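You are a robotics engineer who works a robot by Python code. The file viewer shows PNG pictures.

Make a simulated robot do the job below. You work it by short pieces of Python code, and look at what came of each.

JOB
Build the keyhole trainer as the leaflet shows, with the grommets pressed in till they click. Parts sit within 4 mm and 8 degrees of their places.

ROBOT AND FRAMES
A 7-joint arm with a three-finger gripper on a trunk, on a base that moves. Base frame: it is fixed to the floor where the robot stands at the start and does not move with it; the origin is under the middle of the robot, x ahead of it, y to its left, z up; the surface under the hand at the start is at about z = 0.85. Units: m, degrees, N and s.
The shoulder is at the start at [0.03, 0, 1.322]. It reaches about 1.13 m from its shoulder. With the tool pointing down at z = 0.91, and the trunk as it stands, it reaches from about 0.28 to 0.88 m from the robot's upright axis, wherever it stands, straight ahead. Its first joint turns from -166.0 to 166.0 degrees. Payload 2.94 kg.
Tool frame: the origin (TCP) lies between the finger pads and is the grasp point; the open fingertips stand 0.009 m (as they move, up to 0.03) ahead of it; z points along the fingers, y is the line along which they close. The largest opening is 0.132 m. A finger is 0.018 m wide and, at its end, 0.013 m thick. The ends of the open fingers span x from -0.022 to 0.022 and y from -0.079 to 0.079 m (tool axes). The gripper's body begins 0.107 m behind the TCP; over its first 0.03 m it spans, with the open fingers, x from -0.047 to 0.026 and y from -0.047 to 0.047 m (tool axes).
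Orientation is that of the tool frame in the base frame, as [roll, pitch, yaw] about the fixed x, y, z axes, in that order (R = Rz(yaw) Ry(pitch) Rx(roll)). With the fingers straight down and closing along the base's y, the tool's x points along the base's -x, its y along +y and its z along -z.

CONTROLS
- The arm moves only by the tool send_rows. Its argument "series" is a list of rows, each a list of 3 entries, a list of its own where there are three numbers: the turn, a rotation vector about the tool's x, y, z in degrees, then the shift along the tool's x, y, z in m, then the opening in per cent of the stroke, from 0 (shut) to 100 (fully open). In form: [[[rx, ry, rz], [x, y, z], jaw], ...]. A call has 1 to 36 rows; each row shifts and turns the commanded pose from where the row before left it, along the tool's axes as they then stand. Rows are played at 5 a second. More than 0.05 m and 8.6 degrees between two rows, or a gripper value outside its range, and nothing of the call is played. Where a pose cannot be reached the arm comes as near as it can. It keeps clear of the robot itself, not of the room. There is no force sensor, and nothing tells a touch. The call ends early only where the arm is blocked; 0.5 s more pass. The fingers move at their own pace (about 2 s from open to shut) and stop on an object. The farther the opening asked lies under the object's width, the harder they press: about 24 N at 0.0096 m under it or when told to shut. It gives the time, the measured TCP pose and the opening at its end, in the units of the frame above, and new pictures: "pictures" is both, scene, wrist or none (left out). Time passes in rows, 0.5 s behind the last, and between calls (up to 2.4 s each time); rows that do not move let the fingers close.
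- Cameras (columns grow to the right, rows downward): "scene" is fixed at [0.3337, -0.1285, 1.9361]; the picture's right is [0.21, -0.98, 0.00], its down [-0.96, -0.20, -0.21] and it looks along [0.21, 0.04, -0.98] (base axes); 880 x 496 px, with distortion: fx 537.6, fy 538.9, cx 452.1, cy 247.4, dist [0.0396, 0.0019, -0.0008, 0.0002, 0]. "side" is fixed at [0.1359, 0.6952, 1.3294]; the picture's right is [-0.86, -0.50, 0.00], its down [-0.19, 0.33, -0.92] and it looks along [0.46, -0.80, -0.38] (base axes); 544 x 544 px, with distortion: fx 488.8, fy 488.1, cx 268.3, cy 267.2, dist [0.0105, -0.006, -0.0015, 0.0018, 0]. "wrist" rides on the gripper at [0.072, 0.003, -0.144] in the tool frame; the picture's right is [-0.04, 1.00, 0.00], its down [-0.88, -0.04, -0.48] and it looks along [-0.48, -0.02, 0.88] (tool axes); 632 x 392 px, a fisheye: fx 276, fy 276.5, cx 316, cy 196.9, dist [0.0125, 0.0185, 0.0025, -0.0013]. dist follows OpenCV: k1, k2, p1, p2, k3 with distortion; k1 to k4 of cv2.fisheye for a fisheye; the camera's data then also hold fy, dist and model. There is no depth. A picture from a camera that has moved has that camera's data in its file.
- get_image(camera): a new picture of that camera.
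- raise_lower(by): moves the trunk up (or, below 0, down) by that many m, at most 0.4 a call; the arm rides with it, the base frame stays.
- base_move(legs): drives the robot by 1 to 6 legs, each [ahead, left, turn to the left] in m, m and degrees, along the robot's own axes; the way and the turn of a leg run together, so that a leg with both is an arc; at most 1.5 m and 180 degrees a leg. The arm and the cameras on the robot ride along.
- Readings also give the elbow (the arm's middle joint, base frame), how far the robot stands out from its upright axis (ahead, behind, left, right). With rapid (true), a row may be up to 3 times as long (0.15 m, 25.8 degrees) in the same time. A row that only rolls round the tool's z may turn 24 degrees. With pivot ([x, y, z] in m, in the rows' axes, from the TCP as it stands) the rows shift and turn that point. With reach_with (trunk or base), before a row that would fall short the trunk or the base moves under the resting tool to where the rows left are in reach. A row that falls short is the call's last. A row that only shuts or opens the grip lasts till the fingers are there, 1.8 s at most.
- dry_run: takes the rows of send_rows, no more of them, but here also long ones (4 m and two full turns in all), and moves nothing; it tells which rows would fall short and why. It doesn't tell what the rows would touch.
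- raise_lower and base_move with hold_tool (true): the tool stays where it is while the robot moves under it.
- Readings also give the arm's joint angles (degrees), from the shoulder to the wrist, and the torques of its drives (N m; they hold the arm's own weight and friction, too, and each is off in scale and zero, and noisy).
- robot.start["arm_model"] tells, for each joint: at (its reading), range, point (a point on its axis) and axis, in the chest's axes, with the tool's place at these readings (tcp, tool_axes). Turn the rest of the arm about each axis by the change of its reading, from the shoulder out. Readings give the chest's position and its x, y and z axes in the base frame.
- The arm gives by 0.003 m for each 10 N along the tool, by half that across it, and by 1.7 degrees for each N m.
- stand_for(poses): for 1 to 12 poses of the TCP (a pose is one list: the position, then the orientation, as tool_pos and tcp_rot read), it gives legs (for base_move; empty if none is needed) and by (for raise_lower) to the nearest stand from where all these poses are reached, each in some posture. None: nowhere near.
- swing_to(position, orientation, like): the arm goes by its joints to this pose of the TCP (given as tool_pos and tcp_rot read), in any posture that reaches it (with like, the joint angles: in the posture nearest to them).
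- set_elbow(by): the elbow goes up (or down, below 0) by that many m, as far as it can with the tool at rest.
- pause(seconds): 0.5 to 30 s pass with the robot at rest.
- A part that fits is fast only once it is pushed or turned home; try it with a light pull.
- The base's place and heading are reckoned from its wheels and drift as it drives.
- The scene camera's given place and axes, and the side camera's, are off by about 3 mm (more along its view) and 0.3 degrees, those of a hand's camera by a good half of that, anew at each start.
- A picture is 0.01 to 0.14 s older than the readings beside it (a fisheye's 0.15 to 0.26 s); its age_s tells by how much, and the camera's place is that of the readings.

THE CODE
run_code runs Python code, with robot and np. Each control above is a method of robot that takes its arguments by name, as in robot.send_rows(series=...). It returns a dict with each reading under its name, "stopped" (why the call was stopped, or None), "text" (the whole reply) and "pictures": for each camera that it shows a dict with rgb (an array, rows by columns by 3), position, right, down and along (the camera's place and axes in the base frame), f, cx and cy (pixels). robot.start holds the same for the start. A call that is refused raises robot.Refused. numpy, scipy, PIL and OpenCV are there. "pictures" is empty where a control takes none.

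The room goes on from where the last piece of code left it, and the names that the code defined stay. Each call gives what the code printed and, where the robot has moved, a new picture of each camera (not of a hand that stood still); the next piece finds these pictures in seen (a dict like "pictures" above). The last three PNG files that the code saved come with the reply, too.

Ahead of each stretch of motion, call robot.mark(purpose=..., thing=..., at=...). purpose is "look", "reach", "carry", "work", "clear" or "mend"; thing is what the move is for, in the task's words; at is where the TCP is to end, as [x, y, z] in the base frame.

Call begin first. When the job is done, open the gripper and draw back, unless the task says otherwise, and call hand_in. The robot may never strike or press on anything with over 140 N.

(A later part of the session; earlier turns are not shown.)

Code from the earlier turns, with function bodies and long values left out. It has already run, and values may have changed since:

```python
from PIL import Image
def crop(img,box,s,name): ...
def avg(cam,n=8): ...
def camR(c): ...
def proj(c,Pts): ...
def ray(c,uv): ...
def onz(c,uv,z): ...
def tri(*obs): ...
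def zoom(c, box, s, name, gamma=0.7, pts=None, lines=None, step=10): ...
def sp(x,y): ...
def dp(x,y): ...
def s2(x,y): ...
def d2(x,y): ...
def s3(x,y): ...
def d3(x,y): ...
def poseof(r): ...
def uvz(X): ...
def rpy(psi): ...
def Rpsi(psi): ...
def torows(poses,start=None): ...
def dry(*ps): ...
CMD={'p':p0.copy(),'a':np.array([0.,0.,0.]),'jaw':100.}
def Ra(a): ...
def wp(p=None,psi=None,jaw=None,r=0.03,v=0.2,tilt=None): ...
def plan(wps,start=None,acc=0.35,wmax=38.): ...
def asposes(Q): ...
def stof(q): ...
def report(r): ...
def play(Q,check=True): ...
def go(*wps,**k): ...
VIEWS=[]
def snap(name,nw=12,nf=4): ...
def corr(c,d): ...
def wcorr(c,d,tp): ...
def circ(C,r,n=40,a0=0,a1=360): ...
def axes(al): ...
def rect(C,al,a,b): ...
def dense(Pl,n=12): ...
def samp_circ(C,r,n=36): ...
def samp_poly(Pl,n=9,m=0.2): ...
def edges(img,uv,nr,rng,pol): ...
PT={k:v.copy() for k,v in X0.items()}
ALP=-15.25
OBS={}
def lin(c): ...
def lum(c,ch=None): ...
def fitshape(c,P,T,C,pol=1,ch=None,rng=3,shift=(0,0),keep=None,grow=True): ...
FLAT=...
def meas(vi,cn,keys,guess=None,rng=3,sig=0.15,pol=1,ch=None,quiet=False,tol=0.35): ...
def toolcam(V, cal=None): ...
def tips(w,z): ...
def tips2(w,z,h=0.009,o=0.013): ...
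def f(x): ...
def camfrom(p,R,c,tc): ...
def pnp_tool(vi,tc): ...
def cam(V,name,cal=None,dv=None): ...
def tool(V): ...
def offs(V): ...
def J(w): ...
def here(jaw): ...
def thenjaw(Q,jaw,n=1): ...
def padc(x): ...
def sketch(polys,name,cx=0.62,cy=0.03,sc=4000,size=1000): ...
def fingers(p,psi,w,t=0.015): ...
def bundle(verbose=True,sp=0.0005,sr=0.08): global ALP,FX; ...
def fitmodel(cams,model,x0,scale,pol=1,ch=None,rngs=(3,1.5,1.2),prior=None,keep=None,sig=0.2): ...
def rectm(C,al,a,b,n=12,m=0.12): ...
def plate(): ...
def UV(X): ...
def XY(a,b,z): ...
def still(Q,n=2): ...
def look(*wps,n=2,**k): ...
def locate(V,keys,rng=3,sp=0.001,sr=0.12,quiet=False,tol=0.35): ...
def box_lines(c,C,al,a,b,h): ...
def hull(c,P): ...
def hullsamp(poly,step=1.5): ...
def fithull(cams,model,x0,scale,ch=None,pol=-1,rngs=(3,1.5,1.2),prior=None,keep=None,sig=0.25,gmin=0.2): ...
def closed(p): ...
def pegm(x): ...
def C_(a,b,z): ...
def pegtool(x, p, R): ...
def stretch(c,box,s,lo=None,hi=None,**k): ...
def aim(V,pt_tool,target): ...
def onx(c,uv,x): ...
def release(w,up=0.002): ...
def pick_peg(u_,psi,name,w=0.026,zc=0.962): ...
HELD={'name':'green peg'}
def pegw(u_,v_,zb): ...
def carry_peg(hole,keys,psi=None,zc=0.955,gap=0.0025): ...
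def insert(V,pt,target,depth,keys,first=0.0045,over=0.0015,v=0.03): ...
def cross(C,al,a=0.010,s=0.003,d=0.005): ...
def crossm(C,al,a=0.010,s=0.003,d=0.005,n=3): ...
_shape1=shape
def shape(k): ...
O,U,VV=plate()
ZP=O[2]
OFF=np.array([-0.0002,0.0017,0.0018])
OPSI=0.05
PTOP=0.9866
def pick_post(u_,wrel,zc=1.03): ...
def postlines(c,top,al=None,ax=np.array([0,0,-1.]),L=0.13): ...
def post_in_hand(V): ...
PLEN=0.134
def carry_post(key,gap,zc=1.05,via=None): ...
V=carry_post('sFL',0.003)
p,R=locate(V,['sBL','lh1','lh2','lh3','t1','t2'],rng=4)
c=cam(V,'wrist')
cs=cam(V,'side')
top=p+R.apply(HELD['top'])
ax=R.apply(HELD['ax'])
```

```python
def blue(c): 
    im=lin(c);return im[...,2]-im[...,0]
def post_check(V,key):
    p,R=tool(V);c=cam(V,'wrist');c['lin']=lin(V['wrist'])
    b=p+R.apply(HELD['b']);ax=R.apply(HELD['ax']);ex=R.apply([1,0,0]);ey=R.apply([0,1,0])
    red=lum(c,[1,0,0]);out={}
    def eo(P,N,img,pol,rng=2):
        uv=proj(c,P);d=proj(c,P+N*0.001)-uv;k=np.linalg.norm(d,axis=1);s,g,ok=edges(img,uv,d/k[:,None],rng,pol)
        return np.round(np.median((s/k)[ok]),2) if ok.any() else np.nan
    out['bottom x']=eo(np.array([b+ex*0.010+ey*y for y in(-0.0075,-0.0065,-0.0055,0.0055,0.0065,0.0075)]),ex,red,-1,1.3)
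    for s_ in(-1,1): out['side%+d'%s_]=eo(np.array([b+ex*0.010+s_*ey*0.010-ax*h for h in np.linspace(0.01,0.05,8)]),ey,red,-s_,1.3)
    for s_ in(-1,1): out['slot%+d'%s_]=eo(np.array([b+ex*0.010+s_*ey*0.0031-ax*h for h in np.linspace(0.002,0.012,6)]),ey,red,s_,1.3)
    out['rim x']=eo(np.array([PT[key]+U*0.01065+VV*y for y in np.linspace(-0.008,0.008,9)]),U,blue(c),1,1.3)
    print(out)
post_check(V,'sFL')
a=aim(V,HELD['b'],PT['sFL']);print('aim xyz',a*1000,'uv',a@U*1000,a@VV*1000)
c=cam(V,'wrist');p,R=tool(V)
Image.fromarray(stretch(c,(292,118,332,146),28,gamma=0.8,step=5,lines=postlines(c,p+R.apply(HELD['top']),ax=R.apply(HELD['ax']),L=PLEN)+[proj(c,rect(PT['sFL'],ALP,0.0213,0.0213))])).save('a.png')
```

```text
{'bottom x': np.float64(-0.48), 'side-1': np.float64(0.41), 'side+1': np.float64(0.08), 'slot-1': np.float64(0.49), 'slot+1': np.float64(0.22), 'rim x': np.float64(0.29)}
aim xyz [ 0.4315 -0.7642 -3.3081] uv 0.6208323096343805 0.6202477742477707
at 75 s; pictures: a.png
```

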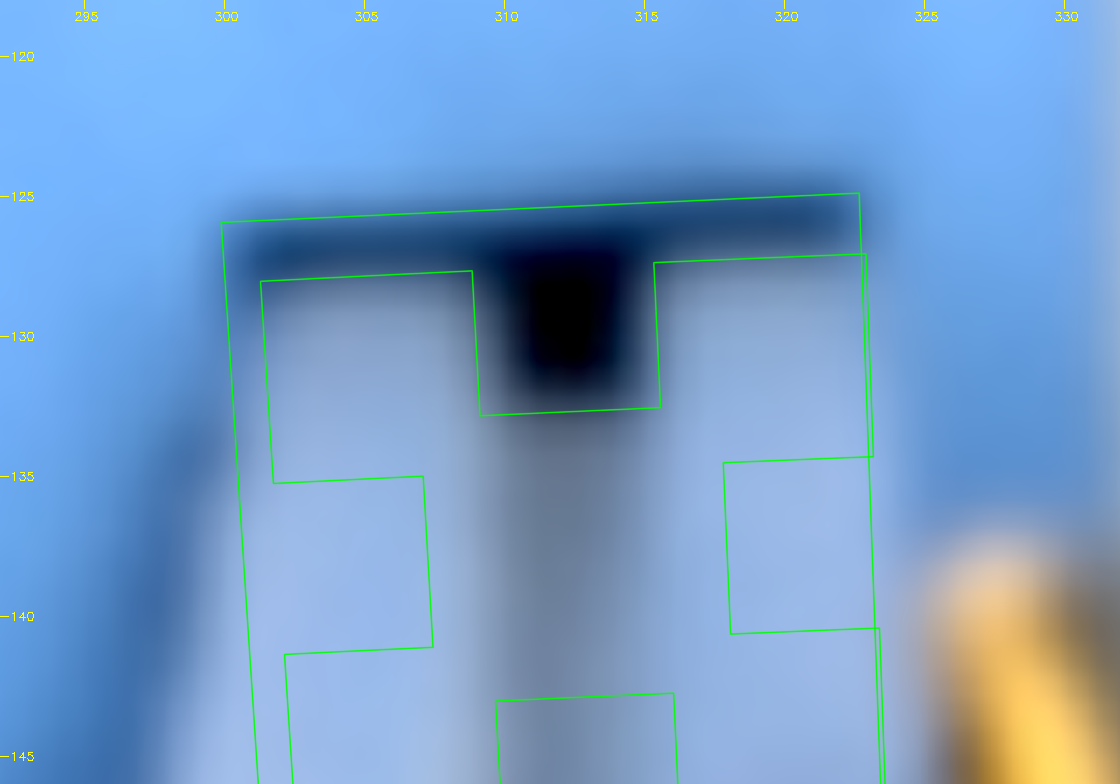

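```python
HELD['b'][1]+=0.0002
V,ok=insert(V,HELD['b'],PT['sFL'],0.020,['sBL','lh1','lh2','t1','t2'],over=0.001,v=0.04);print(ok)
c=cam(V,'wrist');p,R=tool(V)
zoom(c,(270,110,360,240),7,'a.png',lines=postlines(c,p+R.apply(HELD['top']),ax=R.apply(HELD['ax']),L=PLEN)[:1]+[proj(c,rect(PT['sFL'],ALP,0.0213,0.0213))])
```

```text
t 76.1 pos [ 0.4231 -0.0227  0.9828] err mm [-1.3  0.2  4. ] roterr [ 0.22  0.04 -0.03] w 0.0201 stop None
   q [3.5, 7.9, 47.1, 109.2, 0.9, 15.7, -78.7] tau [-0.56, -19.97, -13.49, -5.94, 0.15, 0.28, 0.19] chest [0.0055, 0.0009, 1.3211]
vis-read [ 0.47  1.18 -1.09] [-0.1  -0.04  0.03] vis-cmd [-0.82  1.36  2.91] [ 0.12  0.   -0.  ] res [ 0.03  0.06 -0.1  -0.01  0.06 -0.09 -0.04  0.06  0.02 -0.02]
aim [0.19   0.8694 3.6967]
t 77.1 pos [ 0.4252 -0.021   0.9649] err mm [0.7 1.4 2.6] roterr [ 0.   -0.   -0.03] w 0.0201 stop None
   q [3.3, 9.8, 48.1, 108.0, 0.6, 13.9, -78.2] tau [-0.74, -19.72, -14.06, -6.15, 0.3, 0.39, 0.25] chest [0.0055, 0.0008, 1.3211]
vis-read [-0.93 -0.4   1.12] [ 0.19  0.08 -0.03] vis-cmd [-0.21  1.05  3.73] [ 0.19  0.08 -0.06] res [-0.05  0.04  0.11  0.06 -0.02  0.01  0.05 -0.03 -0.03 -0.07]
aim [-0.3695  0.6214 19.3767]
True
at 77 s; pictures: scene, wrist, side, a.png
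```

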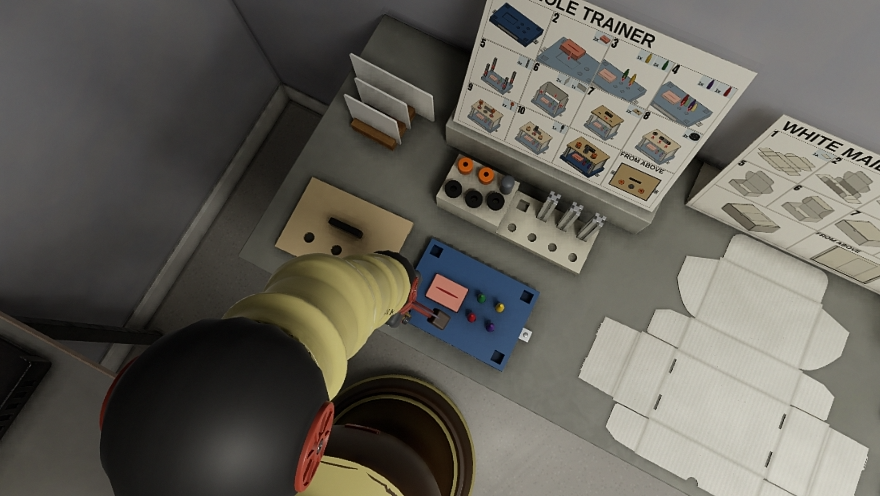

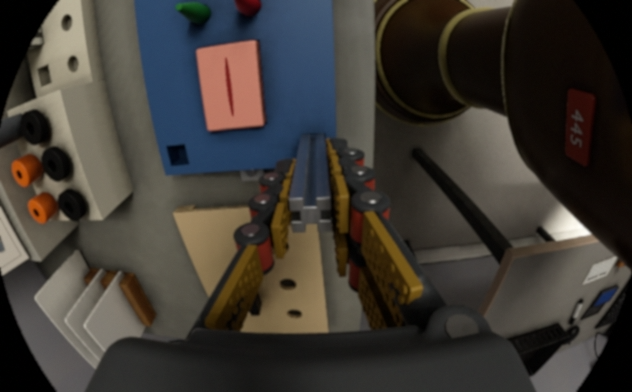

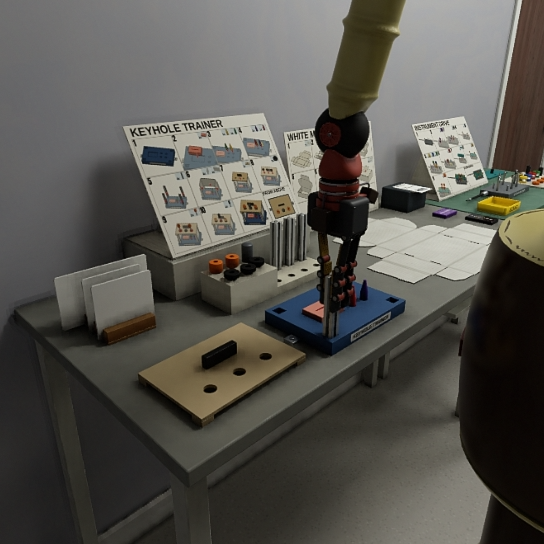

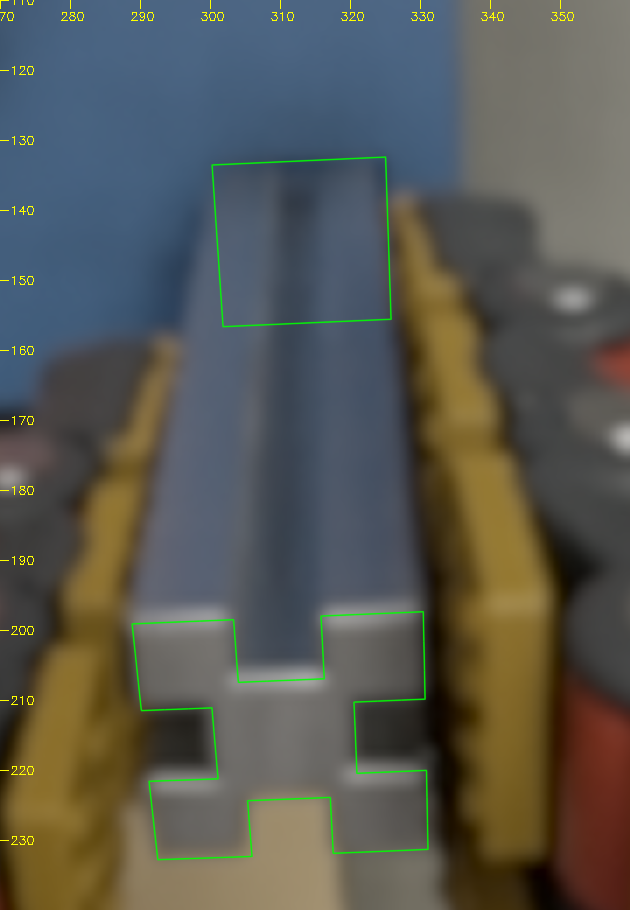

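```python
p0_=CMD['p'].copy();robot.mark(purpose='work',thing='corner post',at=(p0_+OFF-[0,0,0.003]).tolist())
r=look(wp(p0_+[-0.0002,0.0004,-0.004],v=0.02),n=1)
V=snap('post1 in');p,R=locate(V,['sBL','lh1','lh2','t1','t2'],rng=4,quiet=True);print(aim(V,HELD['b'],PT['sFL'])*1000)
c=cam(V,'wrist');cs=cam(V,'side')
zoom(cs,(305,255,365,345),10,'b.png',lines=postlines(cs,np.r_[PT['sFL'][:2],ZP-0.02+PLEN],L=PLEN-0.02))
```

```text
t 77.7 pos [ 0.4246 -0.0197  0.9633] err mm [0.3 2.3 5. ] roterr [0.   0.   0.07] w 0.0201 stop None
   q [3.2, 10.1, 48.1, 107.8, 0.0, 13.9, -77.5] tau [-1.56, -15.91, -10.59, -4.91, 0.38, 0.08, 0.22] chest [0.0041, 0.0001, 1.3207]
vis-read [-0.89 -1.12  0.52] [-0.09 -0.07 -0.11] vis-cmd [-0.57  1.23  5.52] [-0.09 -0.07 -0.04] res [ 0.02  0.09  0.01 -0.02  0.02 -0.05  0.01  0.05 -0.09 -0.12]
[-0.0778  0.58   21.5889]
at 78 s; pictures: scene, wrist, side, b.png
```

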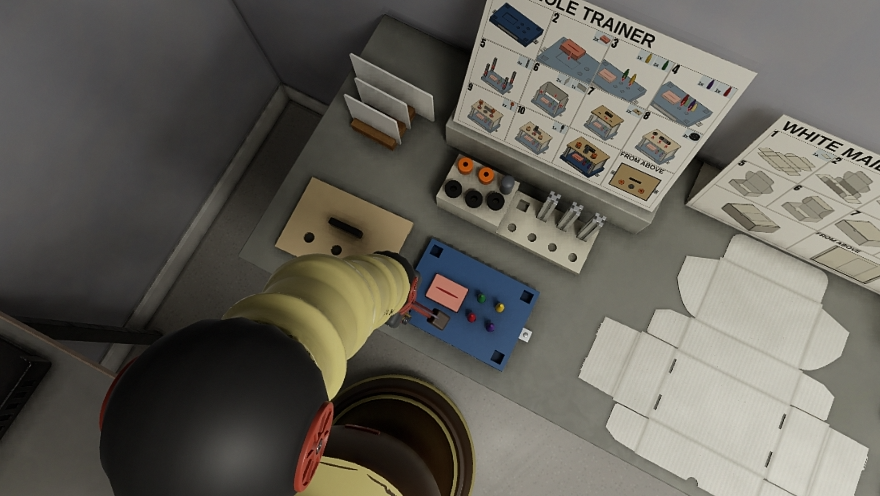

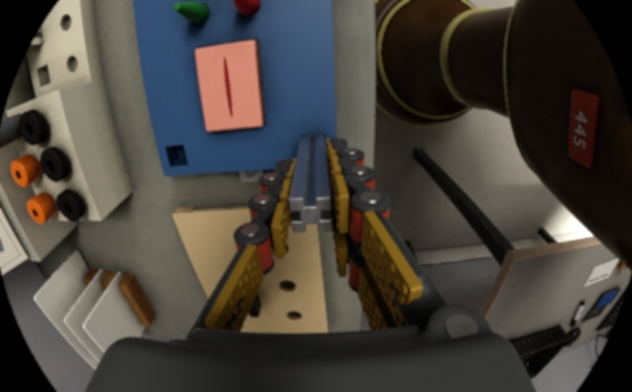

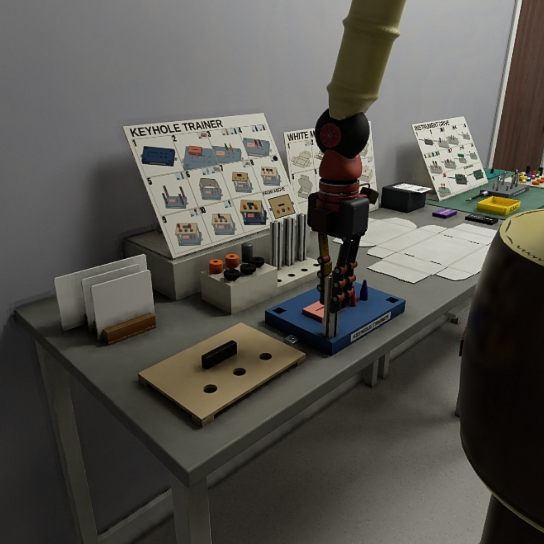

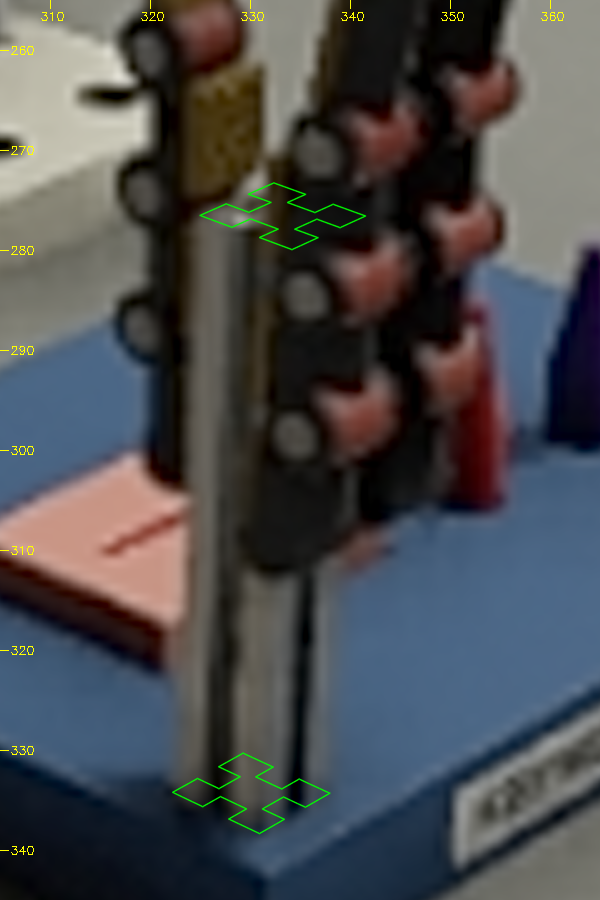

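```python
OFF=np.array([-0.0003,0.0014,0.0018])
r=pick_post(0.148,0.030,zc=1.035)
V=snap('gripPost2');p,R=locate(V,['sBR','sFR','q1','q2','q3','q0'],rng=4,quiet=True);print(UV(p)*1000)
post_in_hand(V)
if 0.0195<r['gripper_width']<0.0206:
    OFF=np.array([-0.0004,0.0018,0.0022])
    V=carry_post('sFR',0.003,zc=1.035)
    p,R=locate(V,['sBR','sBL','q0','q1','q2','q3','t1','t2'],rng=4,quiet=True);c=cam(V,'wrist');cs=cam(V,'side')
    post_check(V,'sFR');a=aim(V,HELD['b'],PT['sFR']);print('aim xyz',a*1000,'uv',a@U*1000,a@VV*1000)
    top=p+R.apply(HELD['top']);ax=R.apply(HELD['ax'])
    zoom(c,(270,110,360,240),8,'a.png',lines=postlines(c,top,ax=ax,L=PLEN)+[proj(c,rect(PT['sFR'],ALP,0.0213,0.0213))])
    zoom(cs,(305,255,365,345),10,'b.png',lines=postlines(cs,np.r_[PT['sFL'][:2],0.9886],L=0.9886-ZP))
```

```text
t 78.8 pos [ 0.4223 -0.0205  0.9633] err mm [-2.   1.5  2. ] roterr [0.03 0.1  0.07] w 0.0295 stop None
   q [3.1, 9.9, 48.2, 108.0, -0.2, 13.8, -77.2] tau [-1.03, -19.92, -13.5, -5.79, 0.28, 0.46, 0.23] chest [0.0061, 0.0016, 1.321]
t 84.6 pos [ 0.6448 -0.3383  0.9639] err mm [0.6 1.  3.7] roterr [0.05 0.19 0.07] w 0.0201 stop None
   q [28.8, 44.3, 28.0, 64.7, -0.1, 42.8, -103.2] tau [-2.29, -35.57, -19.94, -11.53, 0.29, 0.45, 0.31] chest [0.0083, -0.0025, 1.3203]
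33 wrist q1 [364.55 225.39] d [-2.33  2.31] grow 0.43 rms 0.67 n 0.47 BAD
33 wrist q2 [370.25 184.98] d [0.98 0.71] grow -0.79 rms 0.45 n 0.75 BAD
33 wrist q0 [360.74 254.94] d [-3.62 -0.83] grow 3.24 rms 0.42 n 0.50 BAD
vis-read [-0.63 -0.19 -1.8 ] [-0.05 -0.08 -0.01] vis-cmd [-0.07  0.84  1.9 ] [0.   0.12 0.06] res [-0.03 -0.01 -0.03 -0.01  0.05 -0.  ]
[148.4806 232.6764 962.1033]
post top [147.37 232.71 986.6 ] -16.070457866401668 0.4712500988781516 47 in tool [ -1.0932   0.0107 -24.4972] axis [-0.0005  0.      1.    ]
t 88.2 pos [ 0.3701 -0.2132  0.9898] err mm [-0.3  1.9  3.4] roterr [0.15 0.17 0.07] w 0.0201 stop None
   q [32.3, 7.6, 46.5, 108.5, 0.0, 17.5, -106.8] tau [-0.85, -20.18, -14.09, -6.49, 0.26, 0.34, 0.17] chest [0.0042, -0.0008, 1.3197]
34 wrist sBL [222.84 283.75] d [-2.73 -2.36] grow -0.18 rms 0.43 n 0.44 BAD
vis-read [-0.35 -0.2  -0.62] [-0.04  0.04  0.06] vis-cmd [-0.64  1.66  2.81] [0.11 0.21 0.13] res [-0.   -0.04 -0.    0.02  0.   -0.01  0.04  0.   -0.03  0.03  0.02 -0.04 -0.01  0.02]
{'bottom x': np.float64(0.0), 'side-1': np.float64(0.35), 'side+1': np.float64(0.13), 'slot-1': np.float64(0.31), 'slot+1': np.float64(0.35), 'rim x': np.float64(0.19)}
aim xyz [ 0.6416 -0.0772 -3.6155] uv -0.0973274023037932 0.6388993047908255
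at 88 s; pictures: scene, wrist, side, a.png, b.png
```

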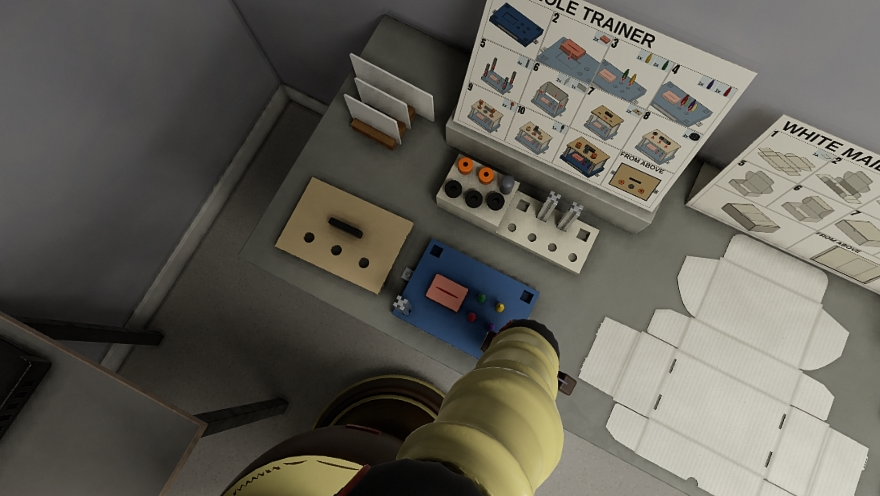

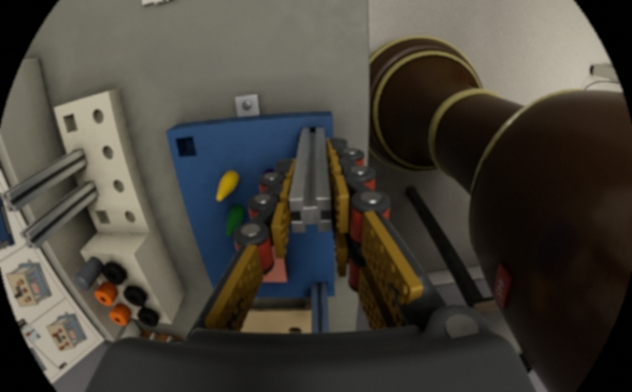

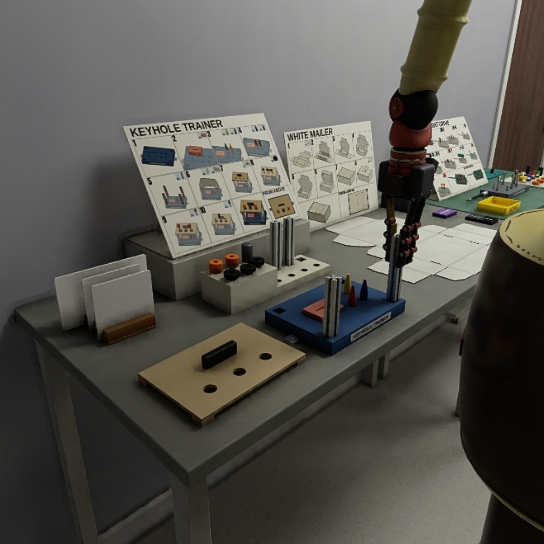

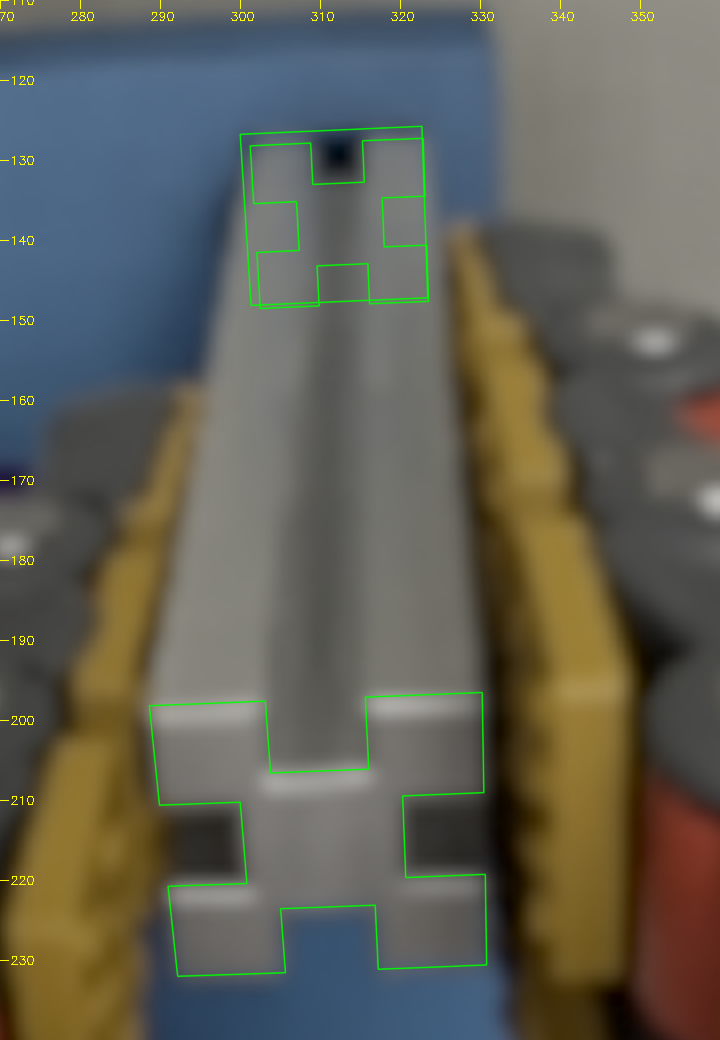

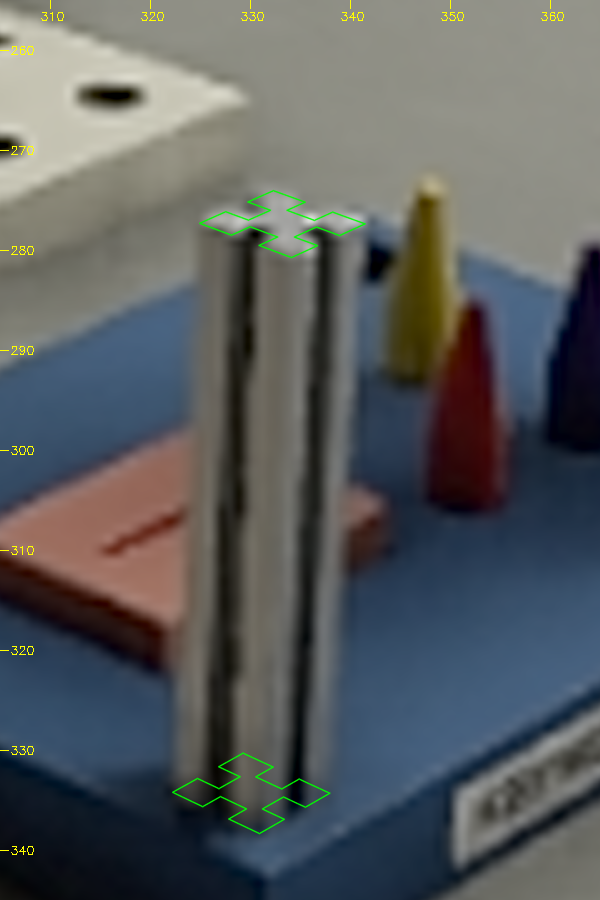

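```python
HELD['b'][1]+=0.0002
V,ok=insert(V,HELD['b'],PT['sFR'],0.0215,['sBR','q0','q1','q2','q3','t1','t2'],over=0.0015,v=0.04);print(ok)
```

```text
t 89.1 pos [ 0.3706 -0.2129  0.9809] err mm [-0.6  2.3  2.7] roterr [0.2  0.36 0.17] w 0.0201 stop None
   q [32.2, 8.5, 46.9, 107.9, 0.2, 16.7, -106.9] tau [-0.47, -20.5, -13.93, -5.67, 0.37, 0.35, 0.25] chest [0.0042, -0.0009, 1.3197]
vis-read [ 0.57 -0.32  2.67] [ 0.01 -0.14 -0.03] vis-cmd [-0.05  1.97  5.32] [0.22 0.22 0.14] res [-0.    0.01  0.03  0.02  0.03 -0.03  0.03 -0.02 -0.07 -0.   -0.04 -0.02 -0.02  0.07]
aim [-0.5766 -0.5015  1.9906]
t 90.0 pos [ 0.3706 -0.2138  0.9648] err mm [-0.3  1.6  5.1] roterr [ 0.1  -0.03 -0.03] w 0.0201 stop None
   q [32.3, 10.4, 48.1, 106.7, 0.4, 14.7, -107.2] tau [-1.25, -18.59, -12.89, -6.14, 0.39, 0.11, 0.07] chest [0.0042, -0.0008, 1.3197]
vis-read [-0.31  0.71  0.43] [0.02 0.03 0.14] vis-cmd [-0.64  2.35  5.48] [0.12 0.   0.11] res [-0.1   0.04  0.04  0.04  0.07 -0.01  0.   -0.08 -0.   -0.04 -0.01 -0.01  0.05  0.08]
aim [-0.1013 -0.453  20.3353]
True
at 90 s; pictures: scene, wrist, side
```

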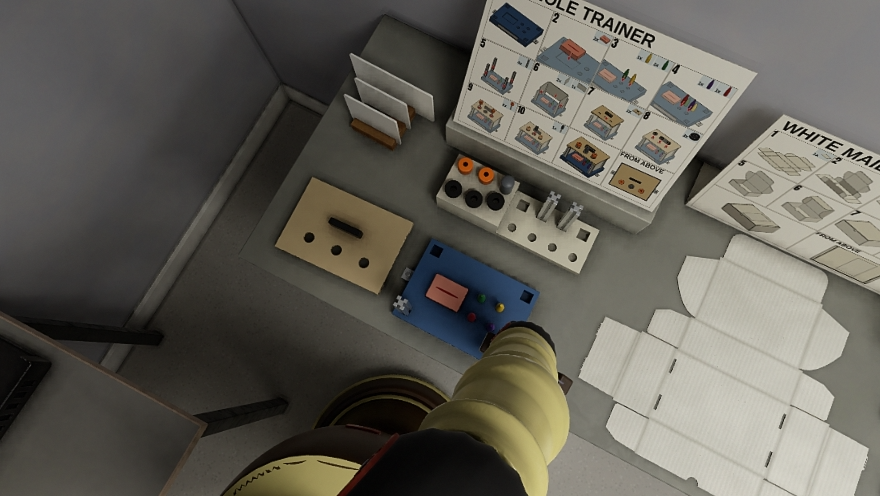

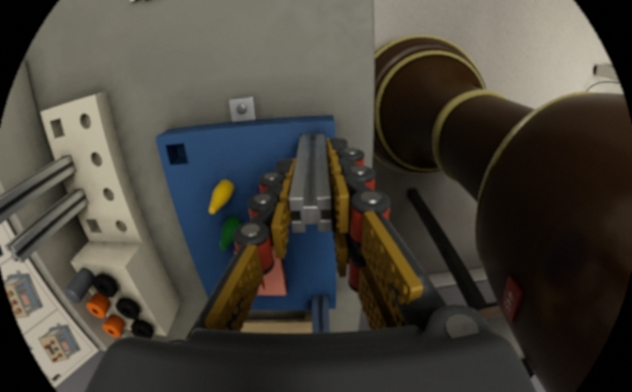

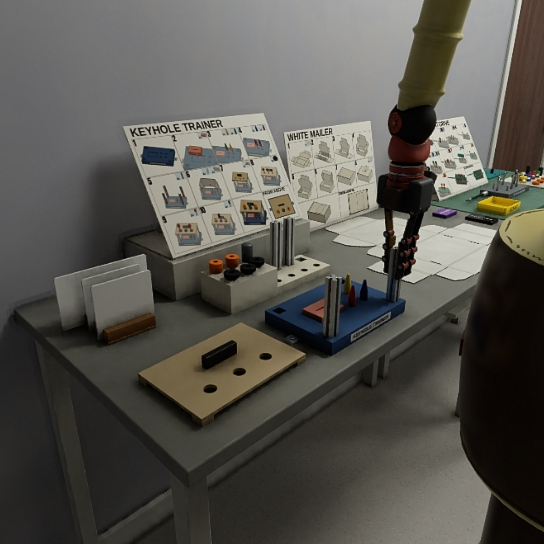

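```python
OFF=np.array([-0.0002,0.0010,0.0018])
r=pick_post(0.103,0.030,zc=1.035)
V=snap('gripPost3');p,R=locate(V,['sBR','q3','sBL'],rng=4,quiet=True);print(UV(p)*1000)
post_in_hand(V)
if 0.0195<r['gripper_width']<0.0206:
    OFF=np.array([-0.0004,0.0016,0.0026])
    V=carry_post('sBR',0.003,zc=1.015)
    p,R=locate(V,['q0','q1','q2','q3','t1','t2'],rng=4,quiet=True);c=cam(V,'wrist');cs=cam(V,'side')
    post_check(V,'sBR');a=aim(V,HELD['b'],PT['sBR']);print('aim xyz',a*1000,'uv',a@U*1000,a@VV*1000)
    top=p+R.apply(HELD['top']);ax=R.apply(HELD['ax'])
    zoom(c,(270,110,360,240),8,'a.png',lines=postlines(c,top,ax=ax,L=PLEN)+[proj(c,rect(PT['sBR'],ALP,0.0213,0.0213))])
    zoom(cs,(370,230,430,310),10,'b.png',lines=postlines(cs,np.r_[PT['sFR'][:2],0.9886],L=0.9886-ZP))
```

```text
t 91.1 pos [ 0.3703 -0.2126  0.966 ] err mm [-0.6  2.8  3.3] roterr [0.03 0.1  0.07] w 0.0296 stop None
   q [32.3, 10.2, 47.9, 106.9, 0.0, 15.0, -106.8] tau [-1.22, -19.37, -14.08, -5.62, 0.26, 0.49, 0.36] chest [0.0041, -0.0009, 1.3197]
t 95.8 pos [ 0.6555 -0.2929  0.9637] err mm [-0.7  2.7  3.5] roterr [0.22 0.04 0.07] w 0.0197 stop None
   q [25.3, 43.7, 27.4, 67.2, 0.3, 41.6, -100.0] tau [-1.11, -34.65, -19.65, -11.1, 0.17, 0.4, 0.28] chest [0.0072, -0.0018, 1.3207]
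vis-read [ 0.4  -0.13 -0.85] [-0.04 -0.05 -0.03] vis-cmd [-0.28  2.54  2.65] [ 0.18 -0.    0.04] res [ 0.03 -0.1   0.02  0.07 -0.08  0.01]
[101.5406 231.8166 962.846 ]
post top [102.58 231.2  986.6 ] -15.928998838670868 0.43253441400119874 51 in tool [  0.9651   0.6341 -23.7565] axis [0.003 0.    1.   ]
t 98.7 pos [ 0.4971 -0.2466  0.9891] err mm [0.8 0.6 2.4] roterr [0.27 0.24 0.07] w 0.0197 stop None
   q [28.0, 21.3, 38.2, 92.9, 0.5, 27.7, -102.9] tau [-1.28, -26.45, -16.44, -8.74, 0.22, 0.45, 0.38] chest [0.0057, -0.0012, 1.3189]
38 wrist t1 [190.87 327.57] d [-1.91 -1.81] grow -0.34 rms 0.43 n 0.83 BAD
vis-read [-0.87  1.1   0.75] [ 0.06 -0.03  0.03] vis-cmd [-0.09  1.68  3.15] [0.34 0.2  0.1 ] res [-0.08  0.08  0.01 -0.01  0.04 -0.09  0.01  0.03  0.04  0.03]
{'bottom x': np.float64(-0.1), 'side-1': np.float64(-0.12), 'side+1': np.float64(-0.56), 'slot-1': np.float64(-0.68), 'slot+1': np.float64(0.0), 'rim x': np.float64(0.39)}
aim xyz [ 0.0776 -0.7274 -3.543 ] uv 0.680106996811718 0.26938985267280724
at 99 s; pictures: scene, wrist, side, a.png, b.png
```

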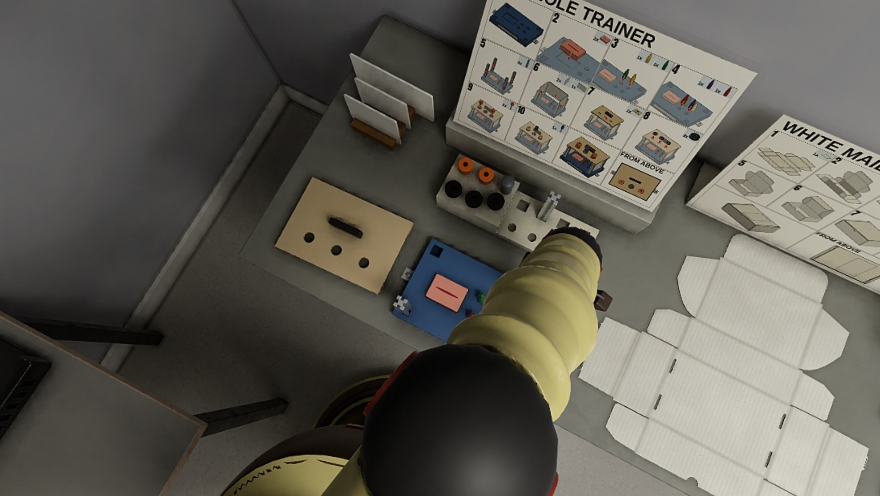

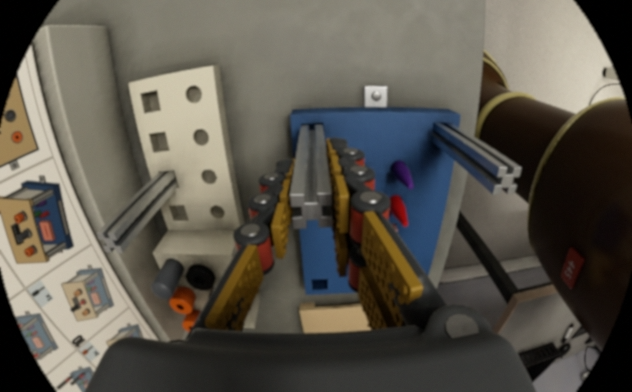

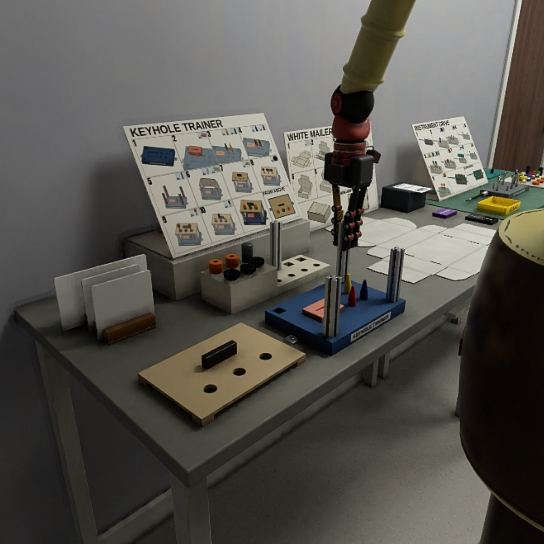

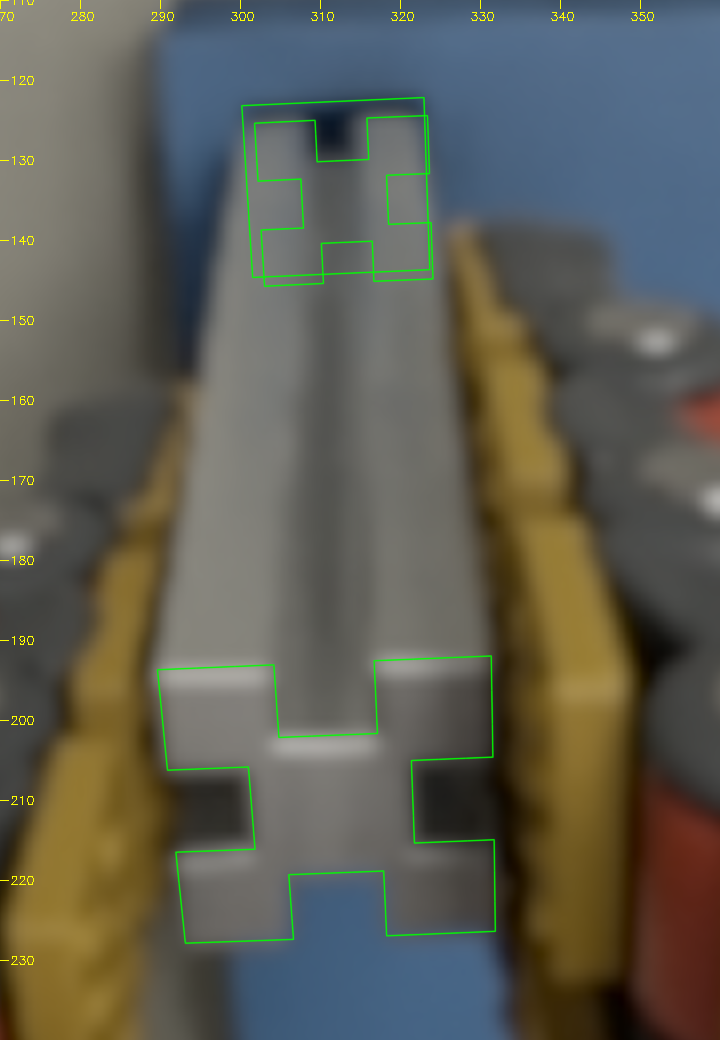

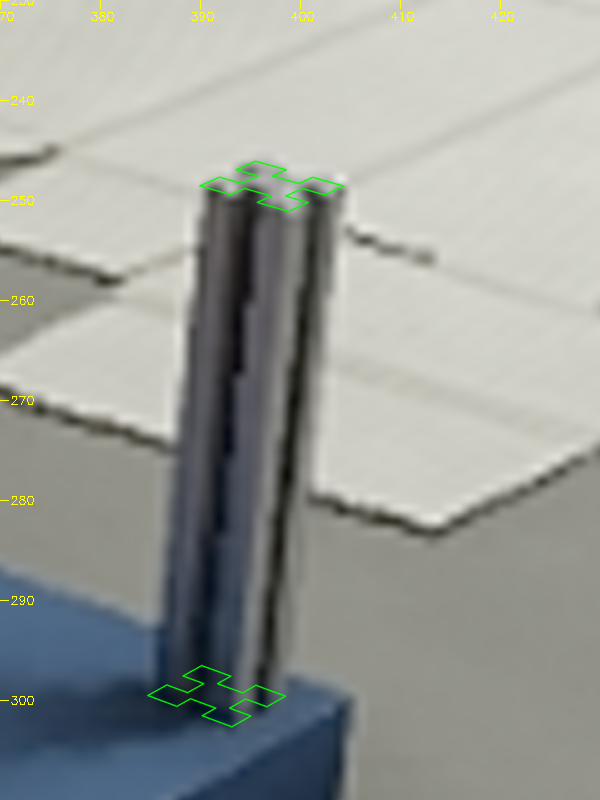

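```python
HELD['b'][1]=-0.0004
K=['q0','q1','q2','q3','t2','sBL']
V,ok=insert(V,HELD['b'],PT['sBR'],0.021,K,over=0.0015,v=0.04);print(ok)
```

```text
t 99.6 pos [ 0.4962 -0.2469  0.9828] err mm [0.2 0.9 4.1] roterr [0.05 0.19 0.17] w 0.0197 stop None
   q [28.0, 21.9, 38.6, 92.7, 0.2, 26.6, -102.6] tau [-0.8, -27.22, -16.49, -8.69, 0.09, 0.2, 0.26] chest [0.0059, -0.0011, 1.3189]
vis-read [-0.54  1.06  0.55] [ 0.19  0.01 -0.08] vis-cmd [-0.36  1.96  4.68] [0.24 0.2  0.09] res [-0.05  0.02 -0.05 -0.09  0.05 -0.03  0.06  0.07 -0.01  0.01  0.02  0.07]
aim [ 0.2712 -0.1021  2.965 ]
t 100.6 pos [ 0.4962 -0.2473  0.9642] err mm [0.  0.6 3.5] roterr [-0.04  0.22  0.17] w 0.0197 stop None
   q [28.0, 23.6, 39.3, 91.8, -0.1, 25.1, -102.4] tau [-0.64, -25.14, -15.38, -8.58, 0.32, 0.21, 0.27] chest [0.0057, -0.001, 1.3189]
vis-read [-0.48  1.08  0.28] [ 0.06 -0.05 -0.09] vis-cmd [-0.44  1.64  3.81] [0.01 0.17 0.08] res [-0.04  0.08 -0.04  0.05  0.12 -0.04  0.01 -0.03 -0.01  0.02 -0.04 -0.04]
aim [ 0.1549  0.7175 21.8291]
True
at 101 s; pictures: scene, wrist, side
```

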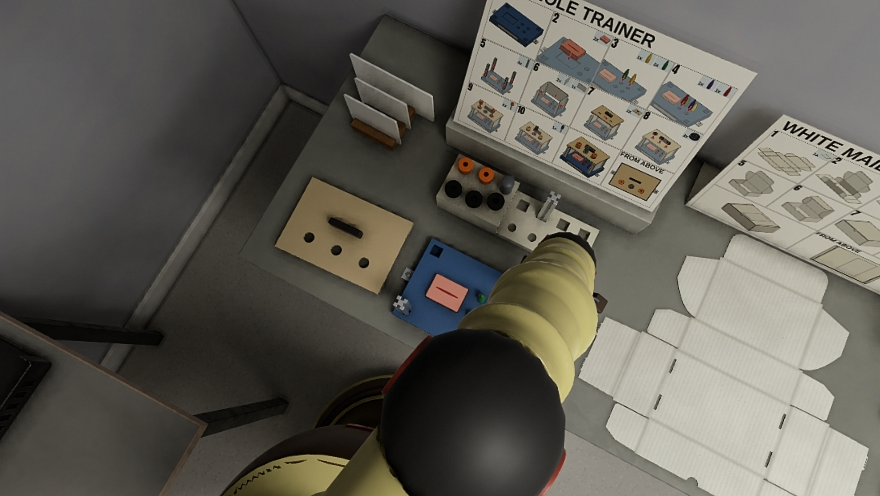

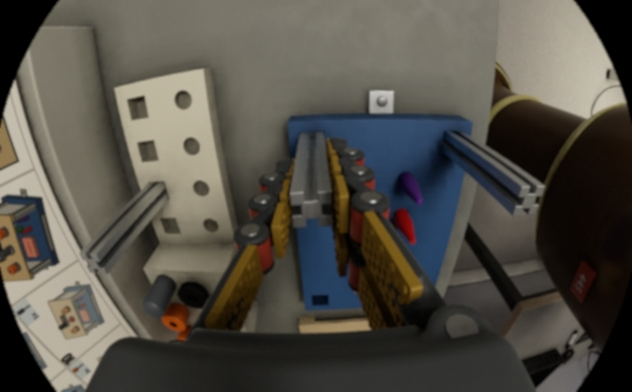

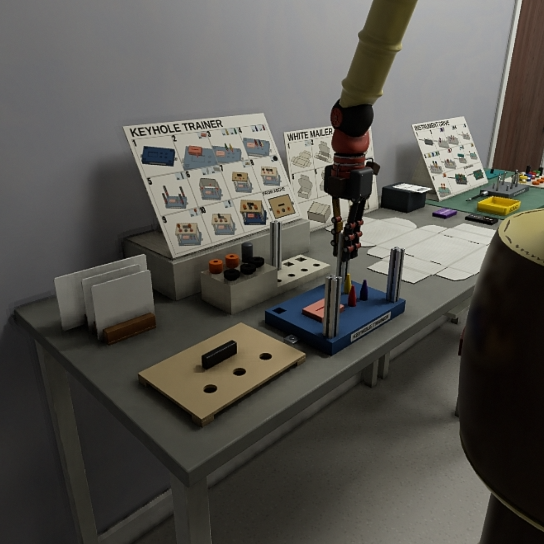

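```python
OFF=np.array([-0.0003,0.0016,0.0022])
r=pick_post(0.058,0.030,zc=1.035)
V=snap('gripPost4');p,R=locate(V,['q2','q3','sBL','q1'],rng=4,quiet=True);print(UV(p)*1000)
post_in_hand(V)
if 0.0195<r['gripper_width']<0.0206:
    OFF=np.array([-0.0004,0.0019,0.0026])
    V=carry_post('sBL',0.003,zc=1.045)
    p,R=locate(V,['q0','q1','t1','t2','lh1','lh2','lh3'],rng=4,quiet=True);c=cam(V,'wrist');cs=cam(V,'side')
    post_check(V,'sBL');a=aim(V,HELD['b'],PT['sBL']);print('aim xyz',a*1000,'uv',a@U*1000,a@VV*1000)
    top=p+R.apply(HELD['top']);ax=R.apply(HELD['ax'])
    zoom(c,(270,110,360,240),8,'a.png',lines=postlines(c,top,ax=ax,L=PLEN)+[proj(c,rect(PT['sBL'],ALP,0.0213,0.0213))])
    zoom(cs,(320,215,380,295),10,'b.png',lines=postlines(cs,np.r_[PT['sBR'][:2],0.9886],L=0.9886-ZP))
```

```text
t 101.5 pos [ 0.4958 -0.247   0.9672] err mm [-0.4  0.9  3.5] roterr [0.08 0.29 0.17] w 0.0295 stop None
   q [28.0, 23.4, 39.2, 91.9, 0.0, 25.4, -102.5] tau [-0.92, -25.83, -16.29, -8.24, 0.15, 0.37, 0.29] chest [0.0057, -0.0012, 1.3189]
t 105.9 pos [ 0.6682 -0.2513  0.9622] err mm [-0.1  1.5  2.4] roterr [0.2  0.36 0.07] w 0.02 stop None
   q [21.7, 42.8, 28.3, 67.8, 0.3, 41.1, -96.3] tau [-1.37, -34.84, -19.78, -10.77, 0.22, 0.37, 0.27] chest [0.0086, -0.0015, 1.3213]
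vis-read [-0.11 -0.22 -0.52] [-0.01 -0.   -0.02] vis-cmd [-0.23  1.29  1.88] [0.19 0.35 0.05] res [ 0.05 -0.02 -0.01  0.03 -0.01  0.   -0.03 -0.02]
[ 58.2811 232.4555 961.6753]
post top [ 57.74 232.14 986.6 ] -15.674237986347041 0.46135246939481367 38 in tool [ -0.5857   0.4913 -24.921 ] axis [0.0016 0.     1.    ]
t 110.4 pos [ 0.548  -0.0549  0.9885] err mm [-1.4  1.5  2.9] roterr [ 0.12  0.07 -0.13] w 0.02 stop None
   q [6.2, 20.3, 39.2, 93.5, 0.1, 26.8, -80.7] tau [-0.45, -25.96, -16.93, -9.06, 0.18, 0.45, 0.34] chest [0.0057, 0.0011, 1.3215]
42 wrist q1 [181.44 -12.43] d [ 1.56 -0.22] grow 1.93 rms 0.50 n 0.44 BAD
42 wrist lh1 [381.17 298.34] d [-0.77  1.5 ] grow 0.65 rms 0.43 n 0.50 BAD
42 wrist lh2 [386.66 266.23] d [ 1.66 -0.58] grow 1.61 rms 0.43 n 0.53 BAD
42 wrist lh3 [388.96 229.36] d [0.9  0.07] grow -0.32 rms 0.42 n 0.50 BAD
vis-read [ 0.69  0.3  -0.5 ] [-0.06 -0.01  0.17] vis-cmd [-0.74  1.83  2.44] [0.06 0.06 0.04] res [-0.09  0.    0.07  0.01  0.01 -0.02]
{'bottom x': np.float64(-0.76), 'side-1': np.float64(0.0), 'side+1': np.float64(-0.6), 'slot-1': np.float64(-0.49), 'slot+1': np.float64(0.0), 'rim x': np.float64(0.48)}
aim xyz [ 0.4476 -0.0512 -2.8394] uv -0.07039102648825483 0.44493962017212246
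at 110 s; pictures: scene, wrist, side, a.png, b.png
```

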